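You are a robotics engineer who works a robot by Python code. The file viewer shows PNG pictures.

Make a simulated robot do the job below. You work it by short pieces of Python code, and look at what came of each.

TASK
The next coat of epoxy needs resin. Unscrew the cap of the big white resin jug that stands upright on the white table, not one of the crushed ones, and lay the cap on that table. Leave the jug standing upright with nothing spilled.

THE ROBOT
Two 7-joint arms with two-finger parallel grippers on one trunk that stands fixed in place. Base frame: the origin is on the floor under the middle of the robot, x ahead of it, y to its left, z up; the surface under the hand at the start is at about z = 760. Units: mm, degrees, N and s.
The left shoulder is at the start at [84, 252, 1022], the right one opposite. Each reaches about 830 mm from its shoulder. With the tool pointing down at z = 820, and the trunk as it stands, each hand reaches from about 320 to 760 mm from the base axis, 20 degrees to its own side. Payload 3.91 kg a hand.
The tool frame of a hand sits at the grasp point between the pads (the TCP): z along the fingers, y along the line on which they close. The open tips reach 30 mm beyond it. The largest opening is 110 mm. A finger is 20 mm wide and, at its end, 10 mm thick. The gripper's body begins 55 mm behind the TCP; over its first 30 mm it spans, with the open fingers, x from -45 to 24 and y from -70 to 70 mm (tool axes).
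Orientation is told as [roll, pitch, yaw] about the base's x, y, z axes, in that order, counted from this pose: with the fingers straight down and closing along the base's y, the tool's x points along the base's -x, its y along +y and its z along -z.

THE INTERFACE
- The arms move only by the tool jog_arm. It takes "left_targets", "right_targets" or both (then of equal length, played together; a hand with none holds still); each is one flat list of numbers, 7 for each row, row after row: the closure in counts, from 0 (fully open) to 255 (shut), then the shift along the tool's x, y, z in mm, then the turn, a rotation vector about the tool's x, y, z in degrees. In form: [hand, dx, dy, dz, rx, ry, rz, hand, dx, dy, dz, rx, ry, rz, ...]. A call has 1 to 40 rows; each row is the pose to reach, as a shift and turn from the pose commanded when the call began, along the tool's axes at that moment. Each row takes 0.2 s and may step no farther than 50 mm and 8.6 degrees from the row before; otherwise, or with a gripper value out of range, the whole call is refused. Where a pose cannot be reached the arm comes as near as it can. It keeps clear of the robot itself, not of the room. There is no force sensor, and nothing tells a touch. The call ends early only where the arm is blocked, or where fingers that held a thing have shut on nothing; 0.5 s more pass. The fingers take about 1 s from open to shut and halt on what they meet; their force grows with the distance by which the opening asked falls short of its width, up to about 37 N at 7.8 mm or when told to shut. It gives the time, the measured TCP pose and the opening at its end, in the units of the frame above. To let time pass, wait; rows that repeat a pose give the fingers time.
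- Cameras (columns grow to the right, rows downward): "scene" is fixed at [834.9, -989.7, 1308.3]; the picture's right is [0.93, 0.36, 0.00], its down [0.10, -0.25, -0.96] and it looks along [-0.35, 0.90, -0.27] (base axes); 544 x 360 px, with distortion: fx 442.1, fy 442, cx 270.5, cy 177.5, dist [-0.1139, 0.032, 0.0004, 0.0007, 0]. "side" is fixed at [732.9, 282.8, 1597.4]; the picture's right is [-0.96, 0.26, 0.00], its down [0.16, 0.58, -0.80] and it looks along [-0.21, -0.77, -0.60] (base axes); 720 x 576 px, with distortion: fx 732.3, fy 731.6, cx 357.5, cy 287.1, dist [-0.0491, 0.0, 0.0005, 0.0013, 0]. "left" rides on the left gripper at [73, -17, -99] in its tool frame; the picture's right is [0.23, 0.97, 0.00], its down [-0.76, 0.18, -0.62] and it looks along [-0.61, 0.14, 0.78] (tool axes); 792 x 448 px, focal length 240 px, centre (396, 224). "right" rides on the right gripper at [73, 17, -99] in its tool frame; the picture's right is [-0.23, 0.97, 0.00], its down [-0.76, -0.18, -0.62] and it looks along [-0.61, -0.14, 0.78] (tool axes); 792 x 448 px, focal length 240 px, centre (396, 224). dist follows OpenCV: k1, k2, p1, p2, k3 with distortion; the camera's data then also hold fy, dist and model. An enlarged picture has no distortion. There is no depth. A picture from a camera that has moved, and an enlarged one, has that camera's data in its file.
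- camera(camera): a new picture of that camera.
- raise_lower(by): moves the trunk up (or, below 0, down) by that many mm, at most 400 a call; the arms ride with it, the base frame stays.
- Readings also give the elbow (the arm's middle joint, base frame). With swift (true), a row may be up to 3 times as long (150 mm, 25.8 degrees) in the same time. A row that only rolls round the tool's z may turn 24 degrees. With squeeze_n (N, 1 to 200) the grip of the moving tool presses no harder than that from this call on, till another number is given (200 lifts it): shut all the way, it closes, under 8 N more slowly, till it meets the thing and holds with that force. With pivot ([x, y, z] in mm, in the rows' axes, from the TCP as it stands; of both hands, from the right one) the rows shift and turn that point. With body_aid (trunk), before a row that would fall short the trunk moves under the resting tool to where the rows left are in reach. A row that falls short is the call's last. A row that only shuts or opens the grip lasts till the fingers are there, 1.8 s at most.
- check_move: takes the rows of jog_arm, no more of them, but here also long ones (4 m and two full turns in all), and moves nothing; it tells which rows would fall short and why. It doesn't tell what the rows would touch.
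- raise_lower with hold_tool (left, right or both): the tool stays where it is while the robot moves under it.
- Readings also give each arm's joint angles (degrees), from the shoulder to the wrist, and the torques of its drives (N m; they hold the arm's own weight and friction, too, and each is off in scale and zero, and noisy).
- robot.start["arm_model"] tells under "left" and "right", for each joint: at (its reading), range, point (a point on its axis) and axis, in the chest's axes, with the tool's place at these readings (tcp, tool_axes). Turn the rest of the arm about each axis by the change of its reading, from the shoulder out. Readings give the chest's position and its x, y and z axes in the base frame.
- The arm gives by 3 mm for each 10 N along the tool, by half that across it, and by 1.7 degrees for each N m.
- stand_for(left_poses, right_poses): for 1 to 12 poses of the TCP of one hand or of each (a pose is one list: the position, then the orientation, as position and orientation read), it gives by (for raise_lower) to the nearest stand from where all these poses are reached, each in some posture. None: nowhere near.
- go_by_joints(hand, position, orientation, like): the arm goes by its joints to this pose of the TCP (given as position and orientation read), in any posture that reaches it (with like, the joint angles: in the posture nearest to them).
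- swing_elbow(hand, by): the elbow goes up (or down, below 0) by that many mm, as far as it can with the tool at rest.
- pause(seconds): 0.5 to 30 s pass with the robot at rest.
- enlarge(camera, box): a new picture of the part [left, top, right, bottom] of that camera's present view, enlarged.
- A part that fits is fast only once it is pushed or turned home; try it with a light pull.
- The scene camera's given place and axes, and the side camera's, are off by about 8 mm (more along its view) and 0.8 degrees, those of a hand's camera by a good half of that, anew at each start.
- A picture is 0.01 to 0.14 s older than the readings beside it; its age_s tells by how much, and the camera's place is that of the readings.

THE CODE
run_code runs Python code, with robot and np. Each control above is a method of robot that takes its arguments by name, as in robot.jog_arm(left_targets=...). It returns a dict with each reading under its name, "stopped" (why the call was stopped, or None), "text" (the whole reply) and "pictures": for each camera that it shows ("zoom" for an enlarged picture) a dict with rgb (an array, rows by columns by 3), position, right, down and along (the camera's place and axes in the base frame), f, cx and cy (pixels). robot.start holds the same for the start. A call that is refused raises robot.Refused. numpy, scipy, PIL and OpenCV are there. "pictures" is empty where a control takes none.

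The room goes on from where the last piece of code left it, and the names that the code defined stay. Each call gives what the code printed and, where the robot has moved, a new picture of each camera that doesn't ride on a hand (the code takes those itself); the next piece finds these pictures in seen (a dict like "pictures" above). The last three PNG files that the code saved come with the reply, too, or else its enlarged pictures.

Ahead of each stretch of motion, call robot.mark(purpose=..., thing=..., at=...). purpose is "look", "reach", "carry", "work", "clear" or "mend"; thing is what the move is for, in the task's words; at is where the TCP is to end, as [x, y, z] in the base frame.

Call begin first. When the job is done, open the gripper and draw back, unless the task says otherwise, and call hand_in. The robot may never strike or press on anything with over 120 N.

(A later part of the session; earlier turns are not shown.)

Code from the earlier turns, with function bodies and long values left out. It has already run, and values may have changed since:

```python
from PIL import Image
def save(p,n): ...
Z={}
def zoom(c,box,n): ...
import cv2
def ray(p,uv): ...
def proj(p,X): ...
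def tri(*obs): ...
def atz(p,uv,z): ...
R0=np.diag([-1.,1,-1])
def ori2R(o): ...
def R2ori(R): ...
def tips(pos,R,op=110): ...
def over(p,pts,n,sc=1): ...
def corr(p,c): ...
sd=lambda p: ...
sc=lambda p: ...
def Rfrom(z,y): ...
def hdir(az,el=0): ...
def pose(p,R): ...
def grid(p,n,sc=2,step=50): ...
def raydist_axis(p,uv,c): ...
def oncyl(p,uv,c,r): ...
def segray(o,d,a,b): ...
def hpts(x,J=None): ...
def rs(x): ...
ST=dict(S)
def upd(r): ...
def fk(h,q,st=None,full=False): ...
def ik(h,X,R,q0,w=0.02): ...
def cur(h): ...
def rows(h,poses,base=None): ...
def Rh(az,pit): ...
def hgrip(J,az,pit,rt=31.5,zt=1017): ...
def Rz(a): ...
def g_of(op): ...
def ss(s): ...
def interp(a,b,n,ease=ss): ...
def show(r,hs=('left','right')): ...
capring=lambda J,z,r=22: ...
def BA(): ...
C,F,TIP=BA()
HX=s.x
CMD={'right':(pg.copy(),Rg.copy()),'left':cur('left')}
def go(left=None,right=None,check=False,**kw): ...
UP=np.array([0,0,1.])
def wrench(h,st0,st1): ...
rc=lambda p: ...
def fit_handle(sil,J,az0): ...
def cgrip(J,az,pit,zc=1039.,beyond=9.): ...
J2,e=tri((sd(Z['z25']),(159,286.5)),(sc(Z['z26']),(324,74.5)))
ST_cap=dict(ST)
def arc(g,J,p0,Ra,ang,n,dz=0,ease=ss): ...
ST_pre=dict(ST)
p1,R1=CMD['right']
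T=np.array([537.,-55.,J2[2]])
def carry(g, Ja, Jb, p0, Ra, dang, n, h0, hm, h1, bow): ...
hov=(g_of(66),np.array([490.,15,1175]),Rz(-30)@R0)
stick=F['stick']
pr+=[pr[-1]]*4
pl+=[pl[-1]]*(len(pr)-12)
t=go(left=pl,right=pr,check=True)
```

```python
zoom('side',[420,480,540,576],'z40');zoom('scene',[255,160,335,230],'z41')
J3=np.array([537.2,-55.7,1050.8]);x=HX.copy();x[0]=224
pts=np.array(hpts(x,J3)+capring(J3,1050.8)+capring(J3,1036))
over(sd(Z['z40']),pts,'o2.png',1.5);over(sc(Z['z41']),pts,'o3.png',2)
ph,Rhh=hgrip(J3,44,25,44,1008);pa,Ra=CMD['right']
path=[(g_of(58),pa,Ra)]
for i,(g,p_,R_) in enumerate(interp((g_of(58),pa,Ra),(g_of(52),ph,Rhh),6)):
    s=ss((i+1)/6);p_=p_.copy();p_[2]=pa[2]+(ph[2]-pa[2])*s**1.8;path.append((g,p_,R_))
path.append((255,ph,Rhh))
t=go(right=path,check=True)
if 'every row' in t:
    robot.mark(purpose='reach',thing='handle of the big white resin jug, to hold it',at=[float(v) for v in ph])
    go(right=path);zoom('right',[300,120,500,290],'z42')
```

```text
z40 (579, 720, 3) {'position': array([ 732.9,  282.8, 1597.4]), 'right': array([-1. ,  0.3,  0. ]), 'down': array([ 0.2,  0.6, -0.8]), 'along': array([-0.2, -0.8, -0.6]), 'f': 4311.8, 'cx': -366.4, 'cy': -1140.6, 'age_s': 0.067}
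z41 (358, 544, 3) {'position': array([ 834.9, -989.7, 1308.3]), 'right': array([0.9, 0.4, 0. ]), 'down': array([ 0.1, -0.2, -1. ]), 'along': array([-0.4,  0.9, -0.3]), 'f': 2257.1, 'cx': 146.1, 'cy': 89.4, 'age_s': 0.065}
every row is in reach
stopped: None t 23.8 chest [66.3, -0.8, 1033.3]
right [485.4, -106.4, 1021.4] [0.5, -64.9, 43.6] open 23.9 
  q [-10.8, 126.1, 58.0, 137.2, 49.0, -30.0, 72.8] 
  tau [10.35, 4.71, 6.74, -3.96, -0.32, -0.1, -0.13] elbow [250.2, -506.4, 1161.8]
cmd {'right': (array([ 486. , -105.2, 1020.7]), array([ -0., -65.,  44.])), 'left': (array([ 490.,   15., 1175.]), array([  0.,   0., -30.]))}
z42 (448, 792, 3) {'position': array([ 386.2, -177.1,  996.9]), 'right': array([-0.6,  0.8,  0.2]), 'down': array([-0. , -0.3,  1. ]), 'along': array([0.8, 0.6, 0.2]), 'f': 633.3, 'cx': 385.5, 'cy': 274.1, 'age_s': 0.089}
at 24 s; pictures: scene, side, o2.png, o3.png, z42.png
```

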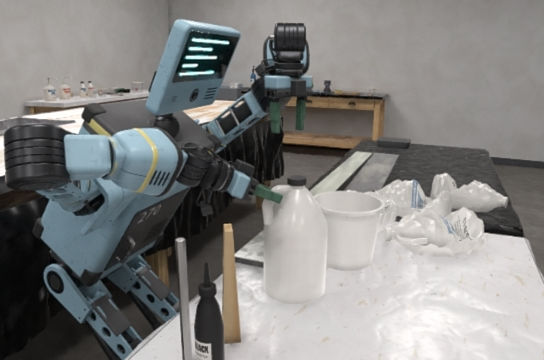

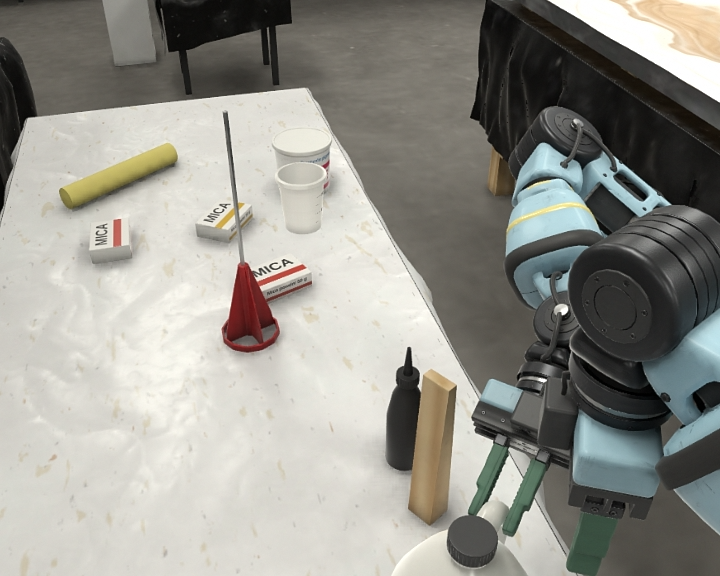

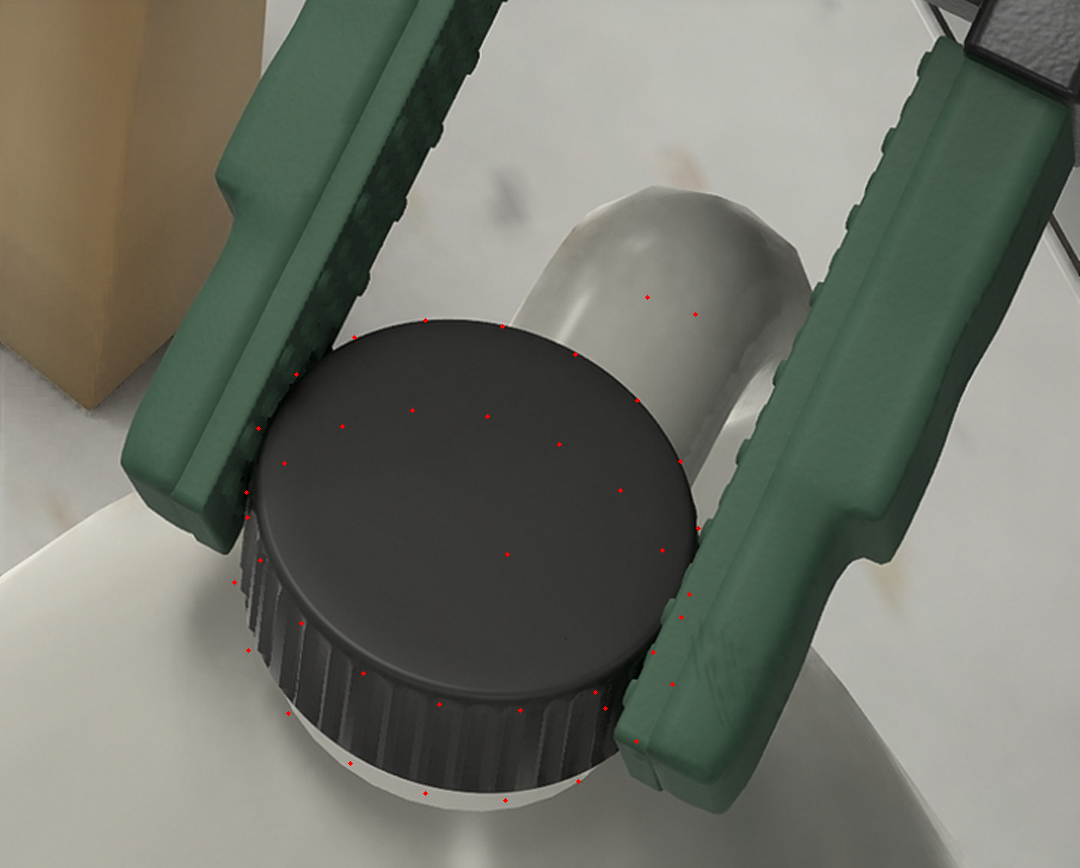

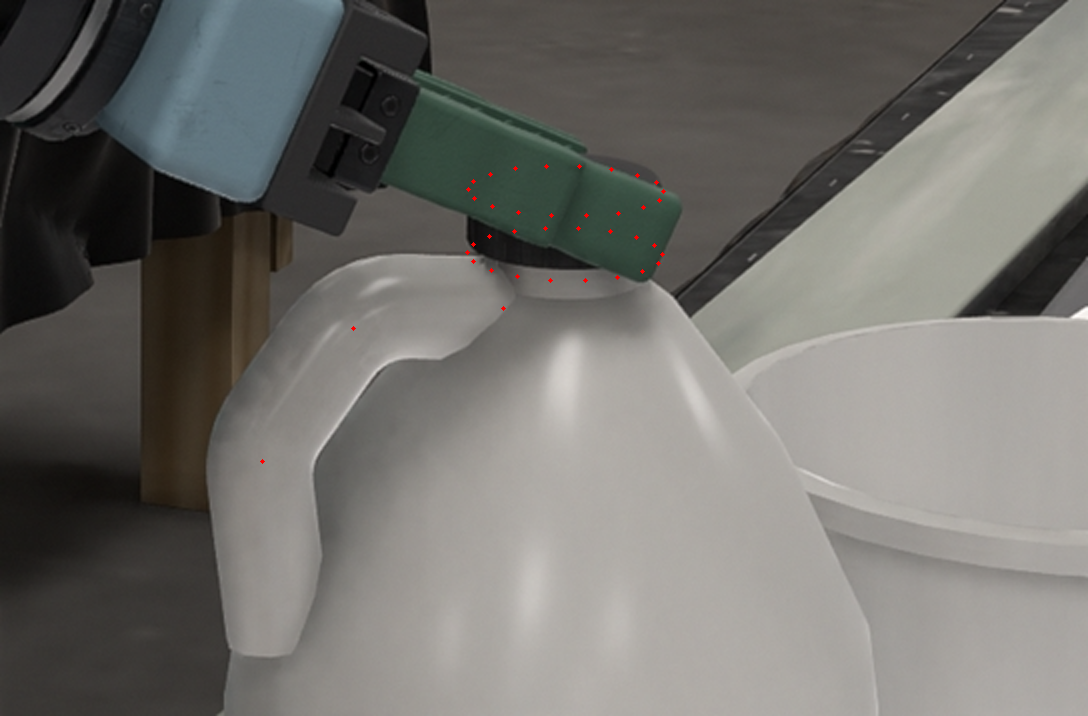

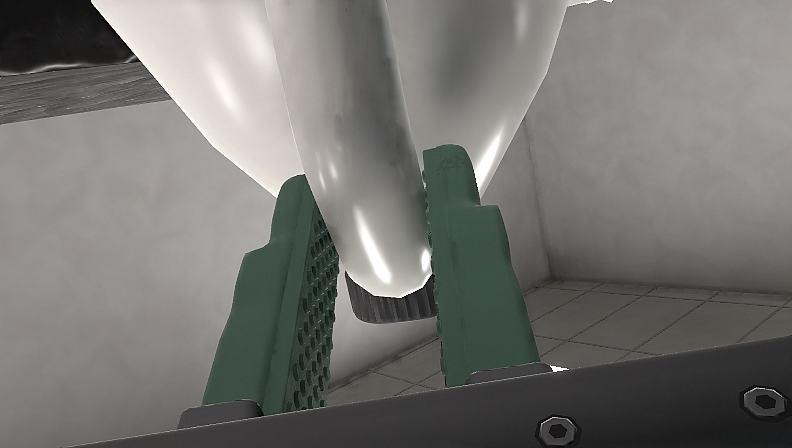

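```python
def dark_outline(p,thr=95):
    g=np.asarray(p['rgb']).astype(float);m=((g.max(2)<thr)&(g[...,1]-g[...,0]<12)).astype(np.uint8);return m
zoom('side',[420,480,540,576],'z43');zoom('scene',[255,160,335,230],'z44')
grid(Z['z43'],'g1.png',1.5)
pL=np.array([537.,-56.5,1092]);RL=Rz(-30)@R0
a=CMD['left'];path=[]
for i in range(1,9):
    t=i/8;p_=a[0]+(pL-a[0])*ss(min(1,t*1.1));p_[2]=a[0][2]+(pL[2]-a[0][2])*ss(t);path.append((g_of(66),p_,RL))
t=go(left=path,check=True)
if 'every row' in t:
    robot.mark(purpose='reach',thing='cap of the big white resin jug',at=[537.,-56.5,1070.])
    go(left=path)
    zoom('left',[300,110,480,260],'z45');zoom('scene',[255,150,335,220],'z46');zoom('side',[420,470,550,576],'z47')
    TLn=tips(*cur('left'),ST['left_opening'])
    pts=np.array(capring(J3,1050.8)+list(TLn))
    over(corr(Z['z45'],C['left']),pts,'o1.png',1.5);over(sc(Z['z46']),pts,'o2.png',2);over(sd(Z['z47']),pts,'o3.png',1.5)
    print(ST['right_position'],ST['right_orientation'])
```

```text
z43 (579, 720, 3) {'position': array([ 732.9,  282.8, 1597.4]), 'right': array([-1. ,  0.3,  0. ]), 'down': array([ 0.2,  0.6, -0.8]), 'along': array([-0.2, -0.8, -0.6]), 'f': 4311.8, 'cx': -366.4, 'cy': -1140.6, 'age_s': 0.097}
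z44 (358, 544, 3) {'position': array([ 834.9, -989.7, 1308.3]), 'right': array([0.9, 0.4, 0. ]), 'down': array([ 0.1, -0.2, -1. ]), 'along': array([-0.4,  0.9, -0.3]), 'f': 2257.1, 'cx': 146.1, 'cy': 89.4, 'age_s': 0.095}
every row is in reach
stopped: None t 26.6 chest [66.3, -0.8, 1033.3]
left [537.5, -56.5, 1091.6] [0.0, 0.2, -30.2] open 66.1 
  q [152.0, -7.2, -85.2, 48.8, -69.3, 108.4, -149.6] 
  tau [14.92, 3.29, 7.45, -1.93, -0.02, 0.14, 0.04] elbow [371.6, 180.8, 1172.3]
cmd {'right': (array([ 486. , -105.2, 1020.7]), array([ -0., -65.,  44.])), 'left': (array([ 537. ,  -56.5, 1092. ]), array([  0.,   0., -30.]))}
z45 (448, 792, 3) {'position': array([ 466.9,  -34.3, 1189.4]), 'right': array([0.3, 1. , 0. ]), 'down': array([ 0.7, -0.2,  0.6]), 'along': array([ 0.6, -0.2, -0.8]), 'f': 717.8, 'cx': 413.9, 'cy': 340.5, 'age_s': 0.096}
z46 (358, 544, 3) {'position': array([ 834.9, -989.7, 1308.3]), 'right': array([0.9, 0.4, 0. ]), 'down': array([ 0.1, -0.2, -1. ]), 'along': array([-0.4,  0.9, -0.3]), 'f': 2254.3, 'cx': 146.5, 'cy': 140.7, 'age_s': 0.091}
z47 (579, 720, 3) {'position': array([ 732.9,  282.8, 1597.4]), 'right': array([-1. ,  0.3,  0. ]), 'down': array([ 0.2,  0.6, -0.8]), 'along': array([-0.2, -0.8, -0.6]), 'f': 3906.3, 'cx': -325.3, 'cy': -979.4, 'age_s': 0.093}
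[485.5, -106.7, 1021.3] [0.7, -64.9, 43.4]
at 27 s; pictures: scene, side, o1.png, o2.png, o3.png
```

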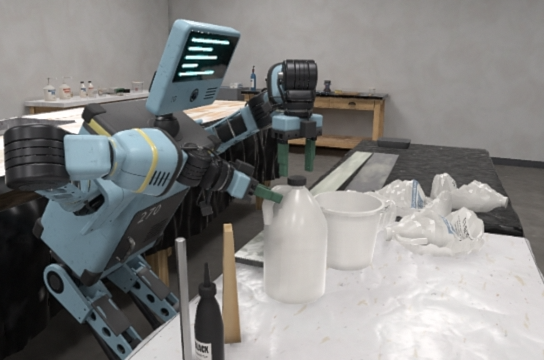

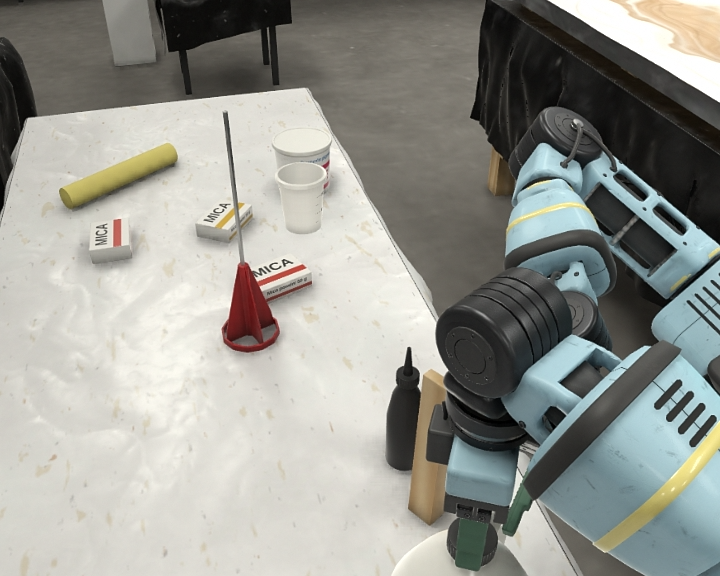

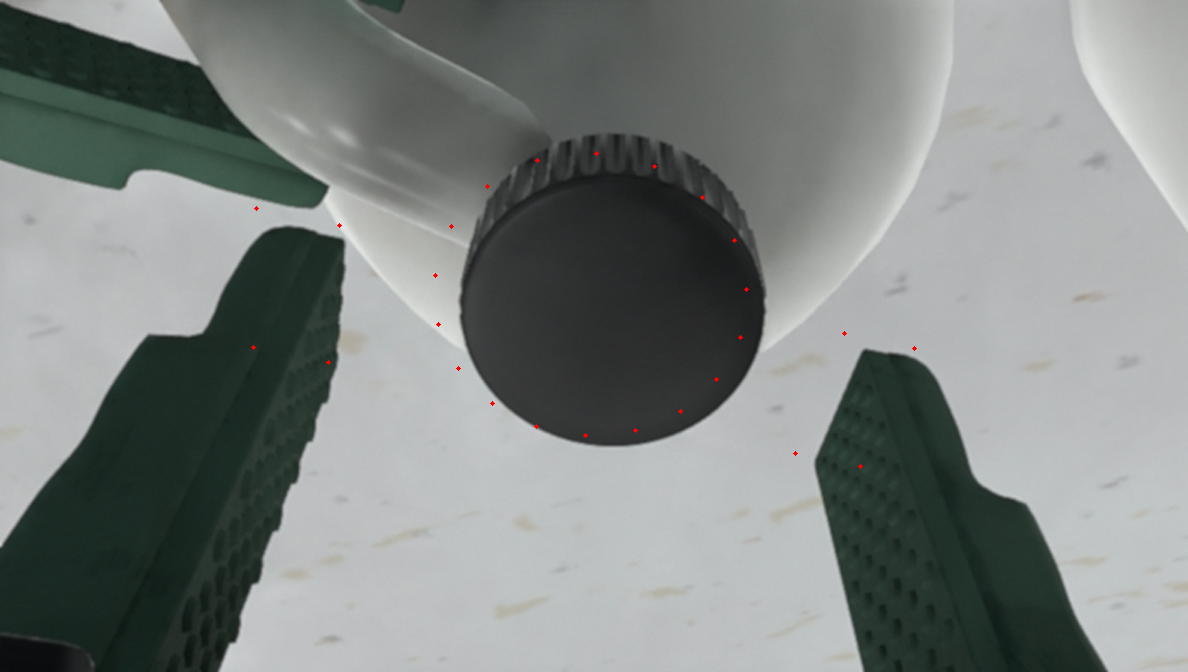

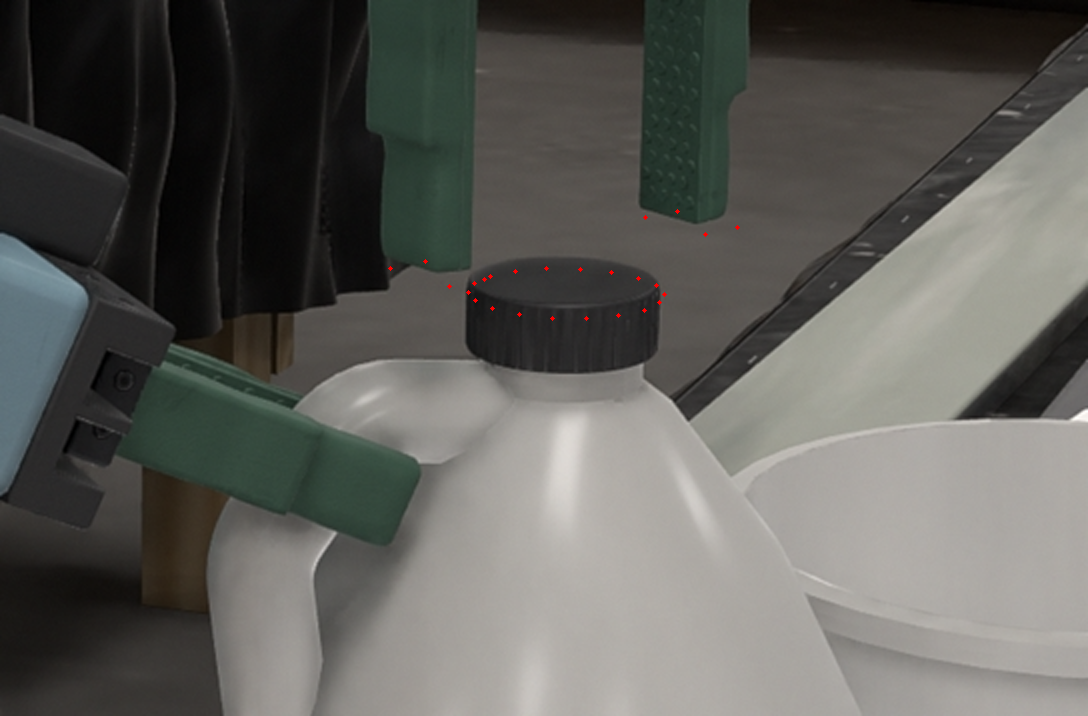

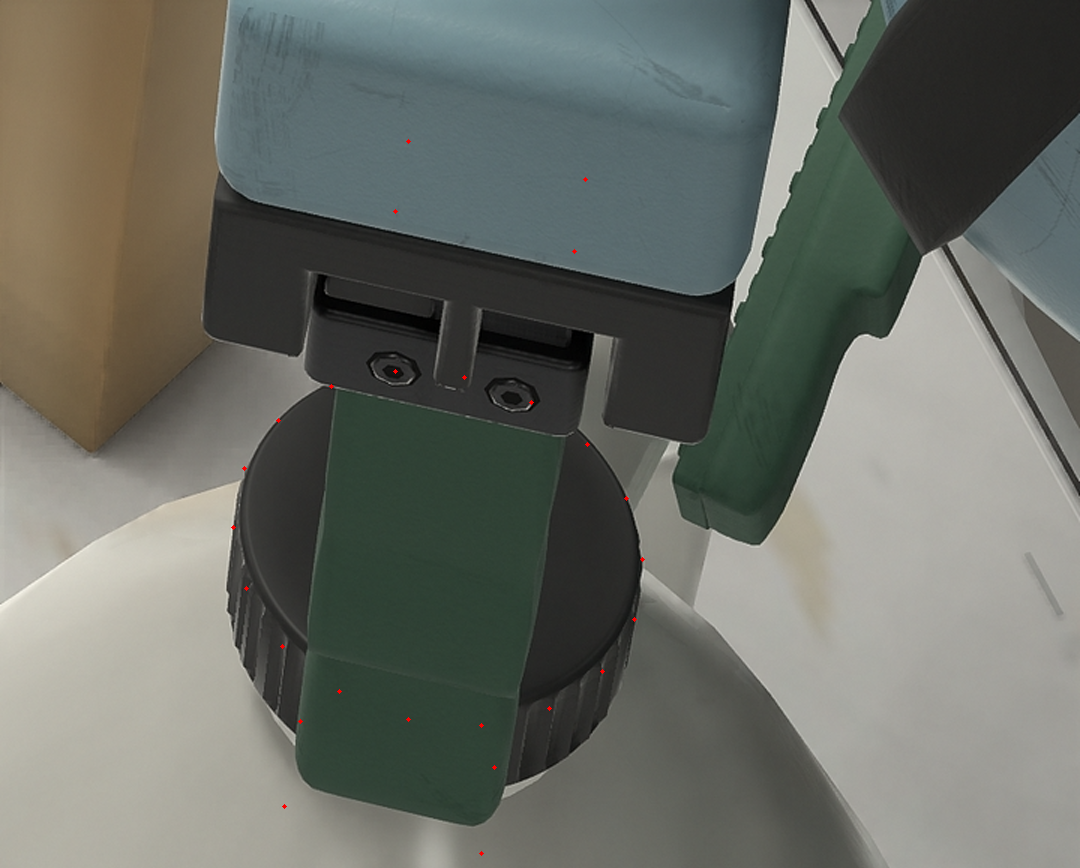

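```python
pC=np.array([537.2,-55.3,1070.7])
robot.mark(purpose='reach',thing='cap of the big white resin jug',at=[float(v) for v in pC])
go(left=interp((g_of(66),*CMD['left']),(g_of(60),pC,RL),3)+[(255,pC,RL)])
ST_Lg=dict(ST);zoom('scene',[255,150,335,220],'z48')
if 40<ST['left_opening']<45:
    robot.mark(purpose='work',thing='cap of the big white resin jug, unscrew it',at=[float(v) for v in pC])
    go(left=arc(255,pC,pC,RL,60,8,dz=.5))
    print(ST['right_position'],ST['right_orientation'],ST['right_opening'])
    zoom('scene',[255,150,335,220],'z49');zoom('left',[300,110,480,260],'z50')
```

```text
stopped: None t 28.6 chest [67.0, 0.3, 1032.6]
left [536.9, -53.9, 1070.4] [0.1, 0.1, -30.1] open 42.1 
  q [151.2, -5.0, -87.8, 54.0, -67.8, 105.1, -147.7] 
  tau [15.4, 2.79, 7.75, -2.17, 0.11, 0.23, 0.05] elbow [375.8, 196.2, 1172.9]
cmd {'right': (array([ 486. , -105.2, 1020.7]), array([ -0., -65.,  44.])), 'left': (array([ 537.2,  -55.3, 1070.7]), array([  0.,   0., -30.]))}
z48 (358, 544, 3) {'position': array([ 834.9, -989.7, 1308.3]), 'right': array([0.9, 0.4, 0. ]), 'down': array([ 0.1, -0.2, -1. ]), 'along': array([-0.4,  0.9, -0.3]), 'f': 2254.3, 'cx': 146.5, 'cy': 140.7, 'age_s': 0.088}
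stopped: None t 30.5 chest [66.8, 0.2, 1032.6]
left [537.4, -55.5, 1071.4] [0.1, 0.2, 29.8] open 42.1 
  q [153.2, -5.3, -91.8, 53.4, -63.8, 103.2, -88.8] 
  tau [15.86, 4.35, 6.97, -3.66, -0.37, 0.03, 0.13] elbow [369.4, 191.3, 1175.6]
cmd {'right': (array([ 486. , -105.2, 1020.7]), array([ -0., -65.,  44.])), 'left': (array([ 537.2,  -55.3, 1071.2]), array([ 0.,  0., 30.]))}
[485.3, -105.7, 1021.4] [0.5, -64.8, 43.5] 23.9
z49 (358, 544, 3) {'position': array([ 834.9, -989.7, 1308.3]), 'right': array([0.9, 0.4, 0. ]), 'down': array([ 0.1, -0.2, -1. ]), 'along': array([-0.4,  0.9, -0.3]), 'f': 2254.3, 'cx': 146.5, 'cy': 140.7, 'age_s': 0.085}
z50 (448, 792, 3) {'position': array([ 482.9, -106.2, 1170. ]), 'right': array([-0.7,  0.7,  0. ]), 'down': array([0.6, 0.5, 0.6]), 'along': array([ 0.5,  0.4, -0.8]), 'f': 717.8, 'cx': 413.9, 'cy': 340.5, 'age_s': 0.091}
at 31 s; pictures: scene, side, z48.png, z49.png, z50.png
```

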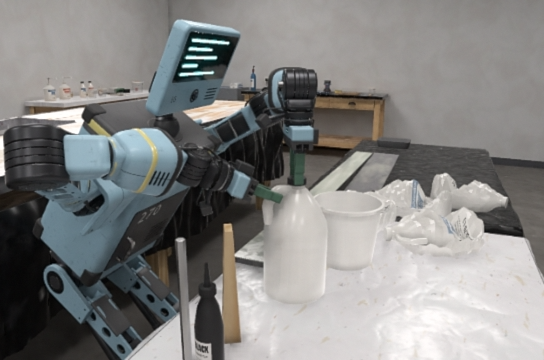

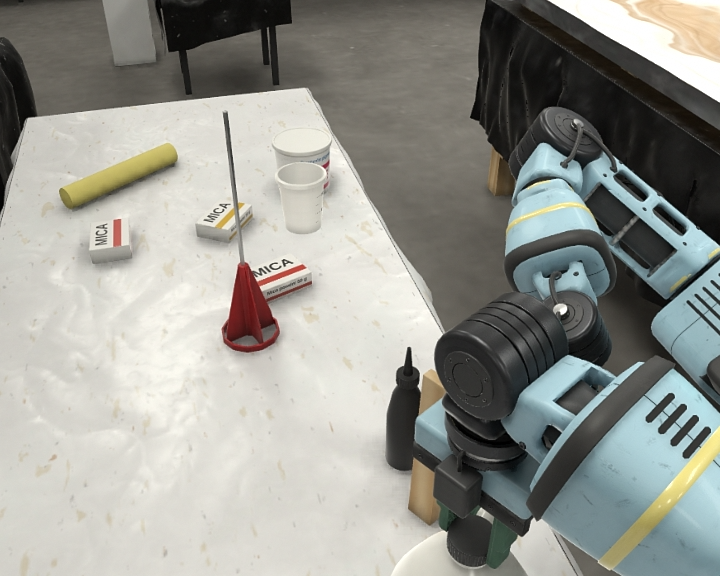

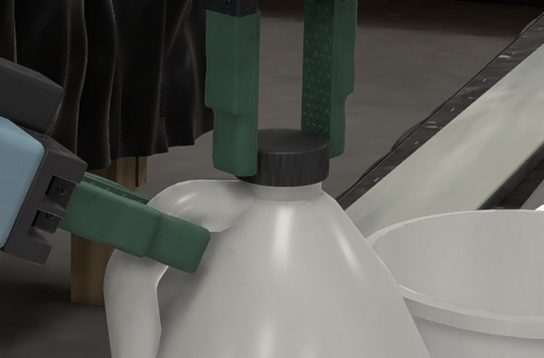

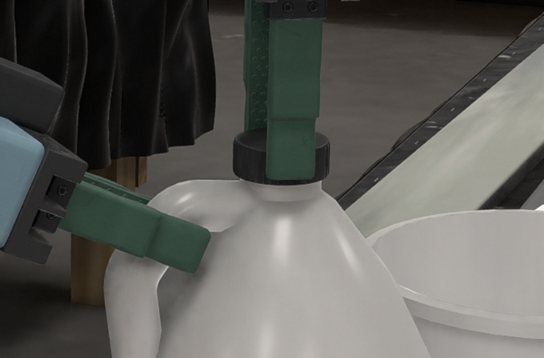

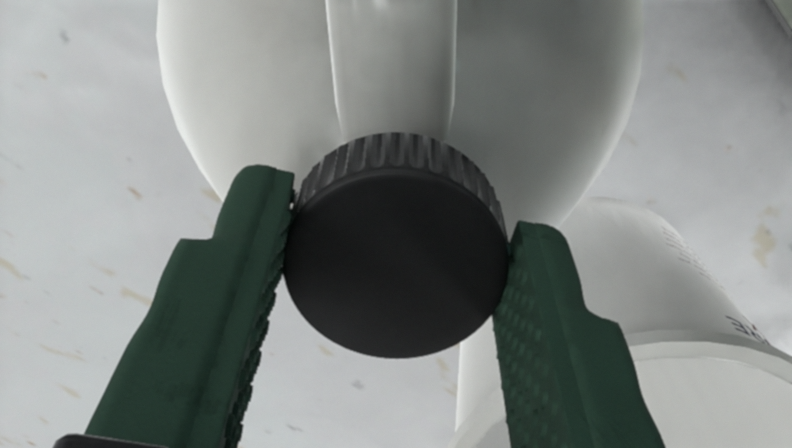

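```python
def roll(g,ang,n,dz=0,check=False,pre=(),post=()):
    L=[]
    for gg in pre:L+=[gg,0,0,0,0,0,0]
    for i in range(1,n+1):
        s=ss(i/n);L+=[g,0,0,-dz*s,0,0,-ang*s]
    for gg in post:L+=[gg,0,0,-dz,0,0,-ang]
    L=[float(v) for v in L]
    if check: t=robot.check_move(left_targets=L)['text'];print(t);return t
    r=robot.jog_arm(left_targets=L);p_,R_=CMD['left'];CMD['left']=(p_+dz*UP,Rz(ang)@R_);show(r)
    if r['stopped']:print(r['text'])
    return r
t=roll(255,250,17,2.6,check=True)
if 'every row' in t:
    robot.mark(purpose='work',thing='cap of the big white resin jug, unscrew it',at=[float(v) for v in CMD['left'][0]+2.6*UP])
    roll(255,250,17,2.6)
    zoom('scene',[255,150,335,220],'z51');zoom('left',[300,110,480,260],'z52');zoom('right',[340,170,460,270],'z53')
```

```text
every row is in reach
stopped: None t 34.2 chest [67.0, 0.5, 1032.7]
left [537.6, -54.4, 1074.3] [0.1, 0.4, -80.0] open 42.1 
  q [163.4, -7.6, -111.9, 53.0, -44.4, 95.0, 154.7] 
  tau [14.59, 3.21, 7.12, -3.73, 0.47, -0.28, 0.05] elbow [344.7, 180.3, 1216.5]
right [485.3, -105.7, 1021.4] [0.4, -64.8, 43.5] open 23.9 
  q [-10.6, 126.0, 57.9, 137.2, 49.2, -29.9, 72.7] 
  tau [10.41, 5.21, 7.01, -3.04, -0.24, 0.65, -0.18] elbow [249.6, -508.2, 1162.0]
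z51 (358, 544, 3) {'position': array([ 834.9, -989.7, 1308.3]), 'right': array([0.9, 0.4, 0. ]), 'down': array([ 0.1, -0.2, -1. ]), 'along': array([-0.4,  0.9, -0.3]), 'f': 2254.3, 'cx': 146.5, 'cy': 140.7, 'age_s': 0.097}
z52 (448, 792, 3) {'position': array([ 508. ,   14.9, 1172.3]), 'right': array([0.9, 0.4, 0. ]), 'down': array([ 0.3, -0.7,  0.6]), 'along': array([ 0.2, -0.6, -0.8]), 'f': 717.8, 'cx': 413.9, 'cy': 340.5, 'age_s': 0.069}
z53 (448, 792, 3) {'position': array([ 386.5, -177.6,  996.9]), 'right': array([-0.6,  0.8,  0.2]), 'down': array([-0. , -0.3,  1. ]), 'along': array([0.8, 0.6, 0.2]), 'f': 1076.6, 'cx': 378.1, 'cy': 241.9, 'age_s': 0.091}
at 34 s; pictures: scene, side, z51.png, z52.png, z53.png
```

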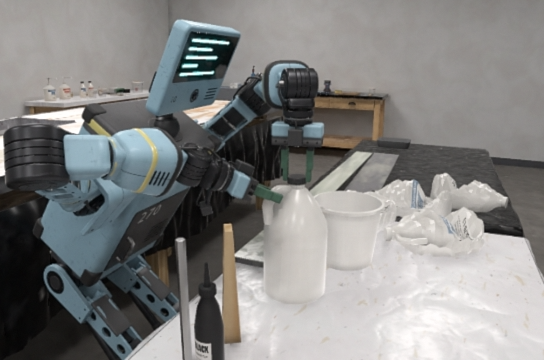

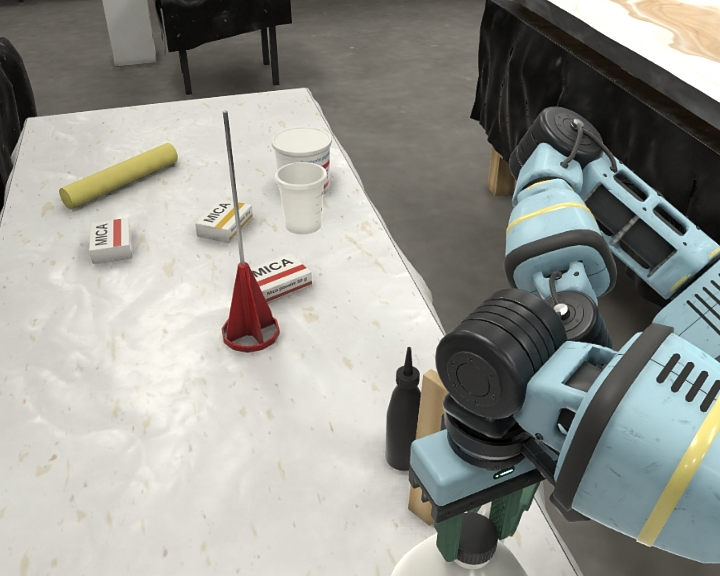

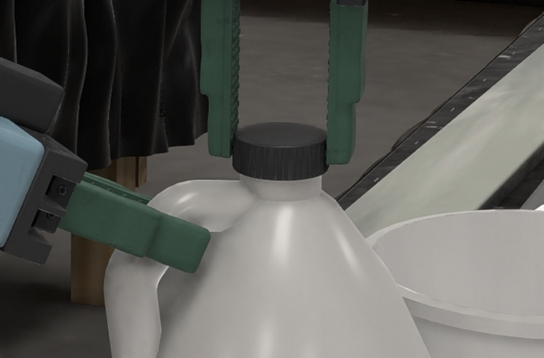

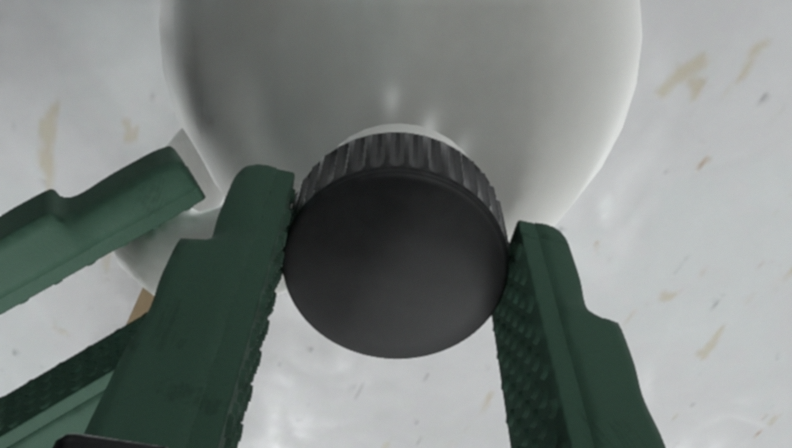

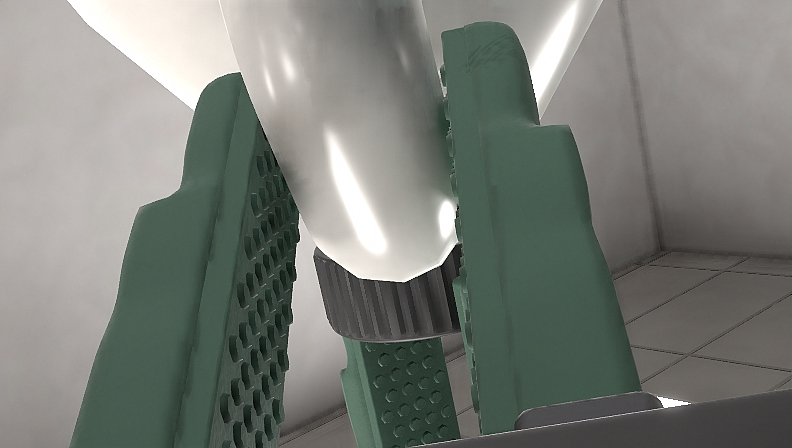

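```python
ST_b=dict(ST);pq,Rq=CMD['left']
robot.mark(purpose='work',thing='cap of the big white resin jug, light pull',at=[float(v) for v in pq+4*UP])
go(left=[(255,pq+2*UP,Rq),(255,pq+4*UP,Rq)]);print(wrench('left',ST_b,ST),ST['right_position'])
zoom('scene',[255,150,335,220],'z54')
a=np.hstack([Z[n]['rgb'][100:230,190:370] for n in('z48','z51','z54')]).astype(np.uint8);Image.fromarray(cv2.resize(a,None,fx=3,fy=3,interpolation=cv2.INTER_CUBIC)).save('c.png')
```

```text
stopped: None t 34.8 chest [66.9, 0.3, 1032.7]
left [537.4, -54.8, 1076.5] [-0.2, -0.1, -79.7] open 42.1 
  q [163.4, -7.5, -111.6, 52.5, -44.0, 95.2, 154.9] 
  tau [14.43, 4.93, 6.77, -4.66, 0.16, 0.08, 0.05] elbow [344.4, 183.0, 1218.3]
cmd {'right': (array([ 486. , -105.2, 1020.7]), array([ -0., -65.,  44.])), 'left': (array([ 537.2,  -55.3, 1077.8]), array([  0.,   0., -80.]))}
[3.59, 1.13, 2.29, 0.25, 0.65, -0.0] [485.3, -105.7, 1021.4]
z54 (358, 544, 3) {'position': array([ 834.9, -989.7, 1308.3]), 'right': array([0.9, 0.4, 0. ]), 'down': array([ 0.1, -0.2, -1. ]), 'along': array([-0.4,  0.9, -0.3]), 'f': 2254.3, 'cx': 146.5, 'cy': 140.7, 'age_s': 0.079}
at 35 s; pictures: scene, side, z54.png, c.png
```

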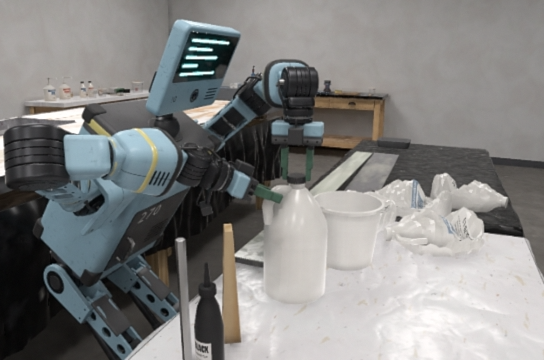

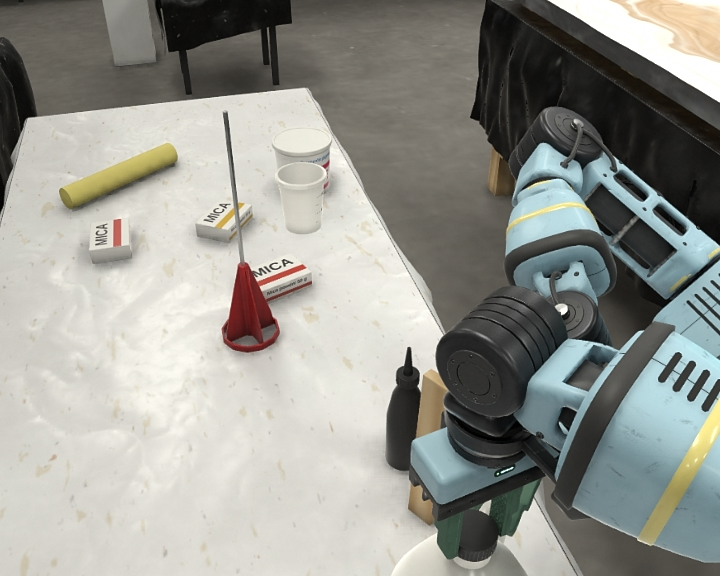

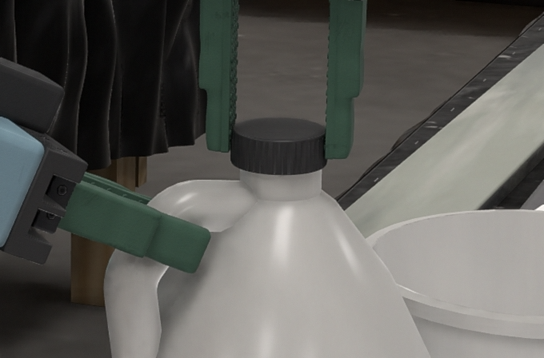

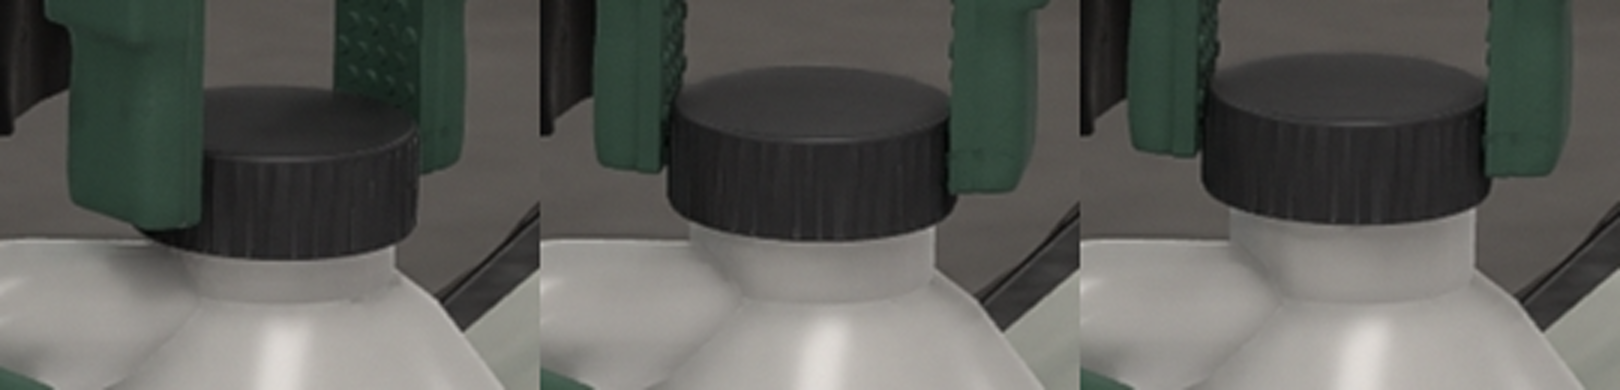

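```python
pq,Rq=CMD['left'];ph2=np.array([505.,5,1150]);path=[]
n=10
for i in range(1,n+1):
    t=i/n;s=ss(max(0,(t-.35)/.65));p_=pq+(ph2-pq)*s;p_[2]=pq[2]+(ph2[2]-pq[2])*ss(t);path.append((255,p_,Rz(-15*s)@Rq))
go(left=path+[(255,np.array([510,-70,950.]),path[-1][2]),(255,np.array([510,-70,790.]),path[-1][2])],check=True)
t=go(left=path,check=True)
if 'every row' in t:
    robot.mark(purpose='carry',thing='cap of the big white resin jug, lift it off',at=[float(v) for v in ph2])
    go(left=path);print(ST['right_position'],ST['right_opening'])
    zoom('scene',[255,150,335,220],'z55');zoom('side',[420,480,540,576],'z56');zoom('left',[260,90,500,270],'z57')
```

```text
left hand would fall short: row 12 (row 12: the arm would meet the other arm; short by 107.0 mm and 0.0 degrees; the last pose is in reach with the trunk moved by 50.0 mm; with body_aid the robot looks for a place from which the rows are in reach)
every row is in reach
stopped: None t 37.3 chest [66.9, 0.2, 1032.7]
left [505.4, 6.8, 1150.5] [0.0, 0.0, -95.1] open 42.1 
  q [170.2, 2.9, -106.1, 60.7, -44.2, 102.1, 141.0] 
  tau [12.68, 3.39, 7.01, -4.72, -0.1, 0.36, 0.04] elbow [320.7, 236.6, 1252.5]
cmd {'right': (array([ 486. , -105.2, 1020.7]), array([ -0., -65.,  44.])), 'left': (array([ 505.,    5., 1150.]), array([  0.,   0., -95.]))}
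[485.4, -105.7, 1021.4] 23.9
z55 (358, 544, 3) {'position': array([ 834.9, -989.7, 1308.3]), 'right': array([0.9, 0.4, 0. ]), 'down': array([ 0.1, -0.2, -1. ]), 'along': array([-0.4,  0.9, -0.3]), 'f': 2254.3, 'cx': 146.5, 'cy': 140.7, 'age_s': 0.093}
z56 (579, 720, 3) {'position': array([ 732.9,  282.8, 1597.4]), 'right': array([-1. ,  0.3,  0. ]), 'down': array([ 0.2,  0.6, -0.8]), 'along': array([-0.2, -0.8, -0.6]), 'f': 4311.8, 'cx': -366.4, 'cy': -1140.6, 'age_s': 0.095}
z57 (448, 792, 3) {'position': array([ 495.2,   80.4, 1248.4]), 'right': array([ 1. ,  0.1, -0. ]), 'down': array([ 0.1, -0.8,  0.6]), 'along': array([ 0.1, -0.6, -0.8]), 'f': 598.1, 'cx': 435.8, 'cy': 333.5, 'age_s': 0.065}
at 37 s; pictures: scene, side, z55.png, z56.png, z57.png
```

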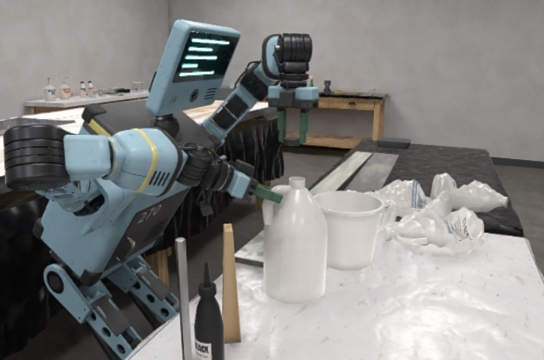

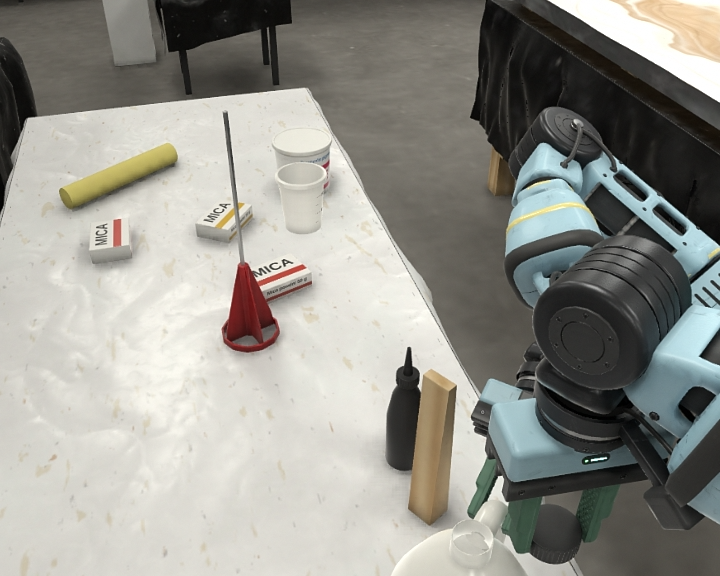

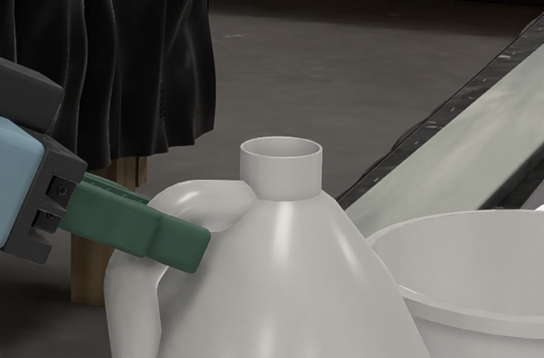

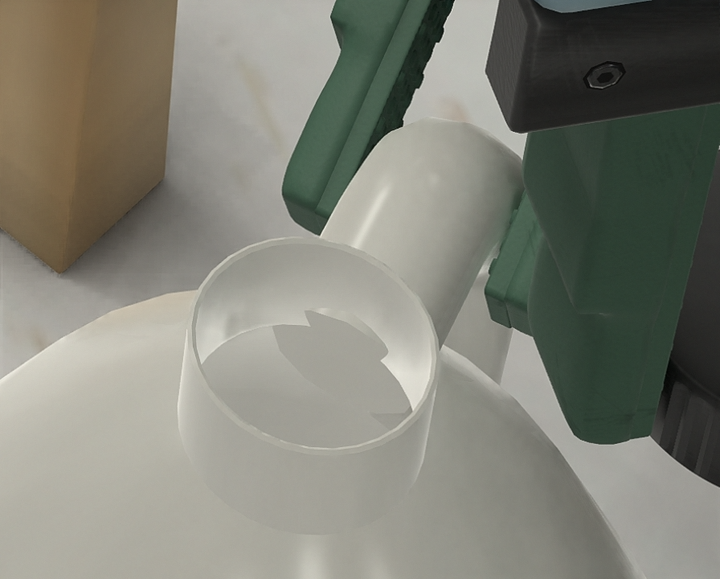

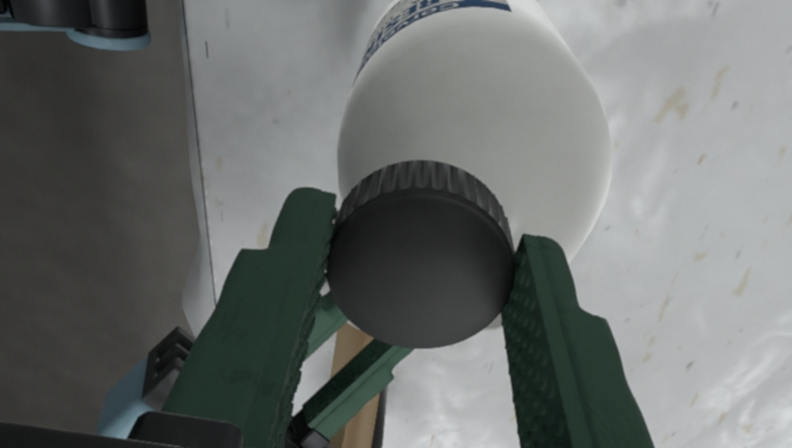

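```python
print(tri((sd(Z['z56']),(314.5,345)),(sc(Z['z55']),(281.5,146.5))))
J4=np.array([537.0,-55.4,1050.8])
pn,Rn=cgrip(J4,43.5,25,1030,10);pa,Ra=CMD['right']
path=[(g_of(52),pa,Ra)]
for i,(g,p_,R_) in enumerate(interp((g_of(56),pa,Ra),(g_of(56),pn,Rn),6)):
    s=ss((i+1)/6);p_=p_.copy();p_[2]=pn[2]+(pa[2]-pn[2])*(1-s)**1.8;path.append((g,p_,R_))
path.append((255,pn,Rn))
t=go(right=path,check=True)
if 'every row' in t:
    robot.mark(purpose='reach',thing='neck of the big white resin jug',at=[float(v) for v in pn])
    go(right=path);zoom('right',[320,130,480,250],'z58');ST_n=dict(ST)
    if 34<ST['right_opening']<39.5:
        robot.mark(purpose='carry',thing='big white resin jug, back to its place',at=[731.,-398.,1051.])
        go(right=interp((255,pn,Rn),(255,pn+11*UP,Rn),4));print(wrench('right',ST_n,ST))
    zoom('right',[320,130,480,250],'z59');zoom('scene',[220,140,360,310],'z60')
```

```text
(array([ 536.9,  -55.3, 1050.3]), [0.4, 0.4])
every row is in reach
stopped: None t 40.0 chest [67.1, 0.2, 1032.7]
right [529.2, -64.3, 1053.0] [0.1, -65.1, 43.4] open 35.3 
  q [-10.5, 137.5, 60.2, 125.8, 54.3, -27.8, 73.6] 
  tau [11.48, 5.39, 7.62, -2.85, -0.01, 0.49, 0.05] elbow [279.3, -459.2, 1197.6]
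cmd {'right': (array([ 528.3,  -63.7, 1051.3]), array([  0. , -65. ,  43.5])), 'left': (array([ 505.,    5., 1150.]), array([  0.,   0., -95.]))}
z58 (448, 792, 3) {'position': array([ 429.6, -135.7, 1027.4]), 'right': array([-0.6,  0.8,  0.2]), 'down': array([-0.1, -0.3,  1. ]), 'along': array([0.8, 0.6, 0.2]), 'f': 897.2, 'cx': 381.1, 'cy': 350.9, 'age_s': 0.067}
stopped: None t 41.3 chest [68.2, -0.4, 1033.0]
right [530.5, -62.8, 1057.6] [0.1, -64.3, 43.1] open 35.3 
  q [-8.5, 138.5, 59.3, 125.0, 57.7, -26.9, 72.0] 
  tau [21.96, -0.39, 17.62, -10.16, -1.84, 1.61, -0.06] elbow [277.5, -452.3, 1206.7]
cmd {'right': (array([ 528.3,  -63.7, 1062.3]), array([  0. , -65. ,  43.5])), 'left': (array([ 505.,    5., 1150.]), array([  0.,   0., -95.]))}
[1.0, -5.57, 27.53, -0.1, 0.46, 0.74]
z59 (448, 792, 3) {'position': array([ 430.7, -133.3, 1033.6]), 'right': array([-0.6,  0.8,  0.2]), 'down': array([-0. , -0.3,  1. ]), 'along': array([0.8, 0.6, 0.2]), 'f': 897.2, 'cx': 381.1, 'cy': 350.9, 'age_s': 0.082}
z60 (358, 544, 3) {'position': array([ 834.9, -989.7, 1308.3]), 'right': array([0.9, 0.4, 0. ]), 'down': array([ 0.1, -0.2, -1. ]), 'along': array([-0.4,  0.9, -0.3]), 'f': 920.6, 'cx': 230.5, 'cy': 78.4, 'age_s': 0.087}
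at 41 s; pictures: scene, side, z58.png, z59.png, z60.png
```

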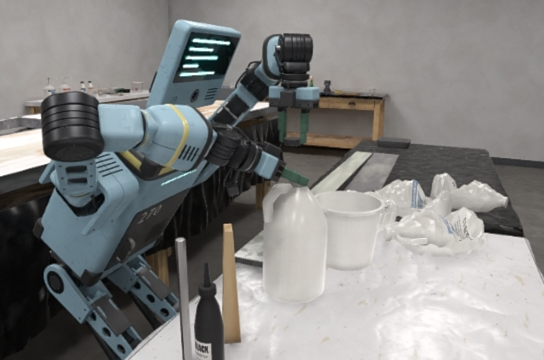

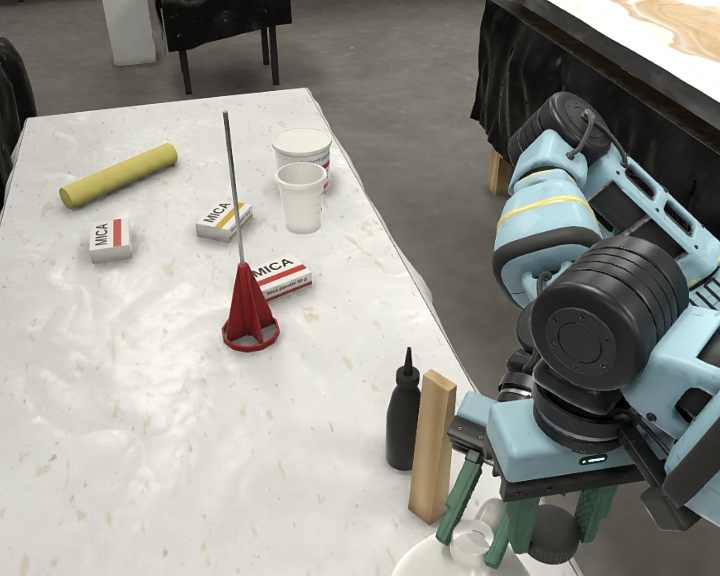

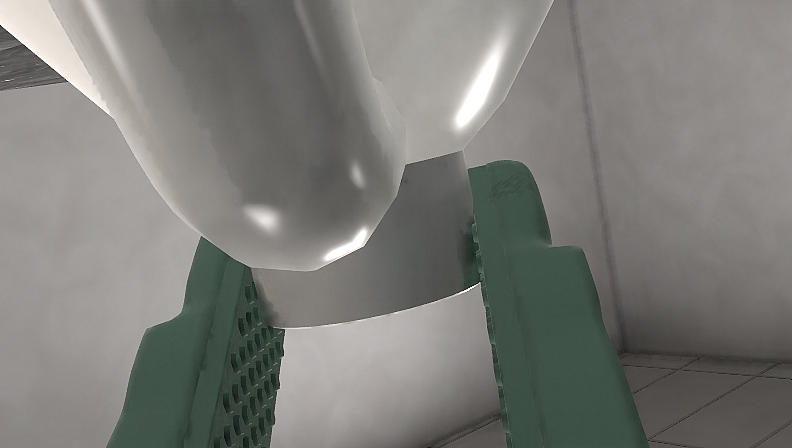

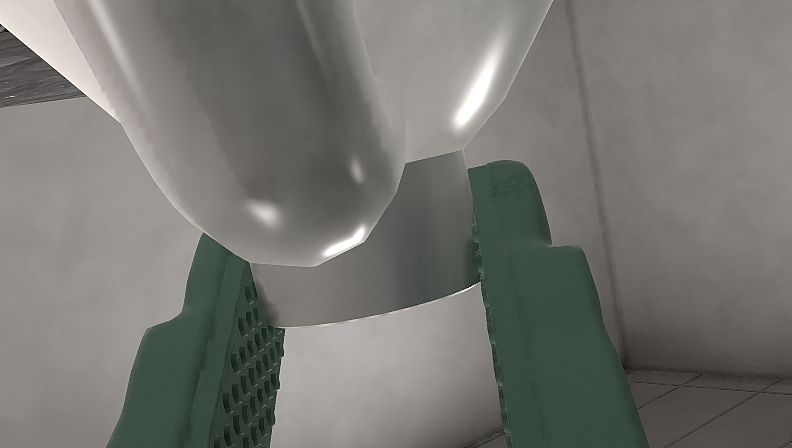

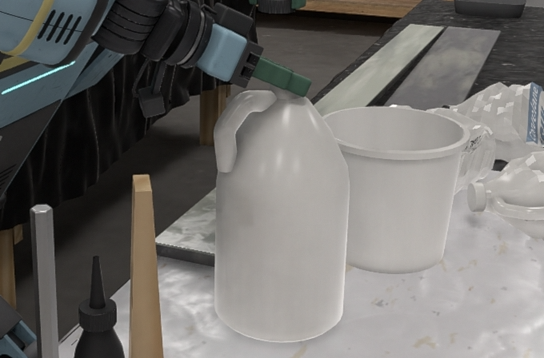

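```python
Jend=np.array([741.,-391.,0])
pr=carry(255,J4,Jend,pn,Rn,-8,24,11,34,34,[39,22,0]);pr+=[pr[-1]]*4
for i in range(17,28):
    g,p_,R_=pr[i];pr[i]=(g,p_-34*ss((i-16)/11)*UP,R_)
print(min(np.linalg.norm((p_+R_@np.array([83,19,-112]))[:2]-stick[:2]) for g,p_,R_ in pr))
t=go(right=pr,check=True)
if 'every row' in t:
    robot.mark(purpose='carry',thing='big white resin jug, back to its place',at=[float(v) for v in pr[-1][1]])
    go(right=pr);print(wrench('right',ST_cap,ST))
    zoom('right',[320,130,480,250],'z61');zoom('side',[110,290,330,560],'z62');zoom('scene',[280,220,430,360],'z63')
```

```text
67.01031695860789
every row is in reach
stopped: None t 47.1 chest [67.9, 0.7, 1034.4]
right [730.7, -399.5, 1054.0] [-0.3, -64.9, 36.0] open 35.3 
  q [-37.0, 124.3, 79.5, 63.9, 135.1, -43.5, -42.3] 
  tau [24.07, 4.71, 14.69, -1.35, 1.47, 2.35, 0.09] elbow [285.7, -515.0, 1082.2]
cmd {'right': (array([ 731.2, -398. , 1051.3]), array([  0. , -65. ,  35.5])), 'left': (array([ 505.,    5., 1150.]), array([  0.,   0., -95.]))}
[-23.21, 5.66, 7.76, 0.13, -2.5, -3.37]
z61 (448, 792, 3) {'position': array([ 623.2, -456.8, 1028.2]), 'right': array([-0.5,  0.8,  0.2]), 'down': array([-0.1, -0.3,  1. ]), 'along': array([0.9, 0.4, 0.2]), 'f': 897.2, 'cx': 381.1, 'cy': 350.9, 'age_s': 0.09}
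z62 (579, 720, 3) {'position': array([ 732.9,  282.8, 1597.4]), 'right': array([-1. ,  0.3,  0. ]), 'down': array([ 0.2,  0.6, -0.8]), 'along': array([-0.2, -0.8, -0.6]), 'f': 1547.4, 'cx': 654.2, 'cy': -6.2, 'age_s': 0.065}
z63 (358, 544, 3) {'position': array([ 834.9, -989.7, 1308.3]), 'right': array([0.9, 0.4, 0. ]), 'down': array([ 0.1, -0.2, -1. ]), 'along': array([-0.4,  0.9, -0.3]), 'f': 1085.2, 'cx': 58.1, 'cy': -104.7, 'age_s': 0.096}
at 47 s; pictures: scene, side, z61.png, z62.png, z63.png
```

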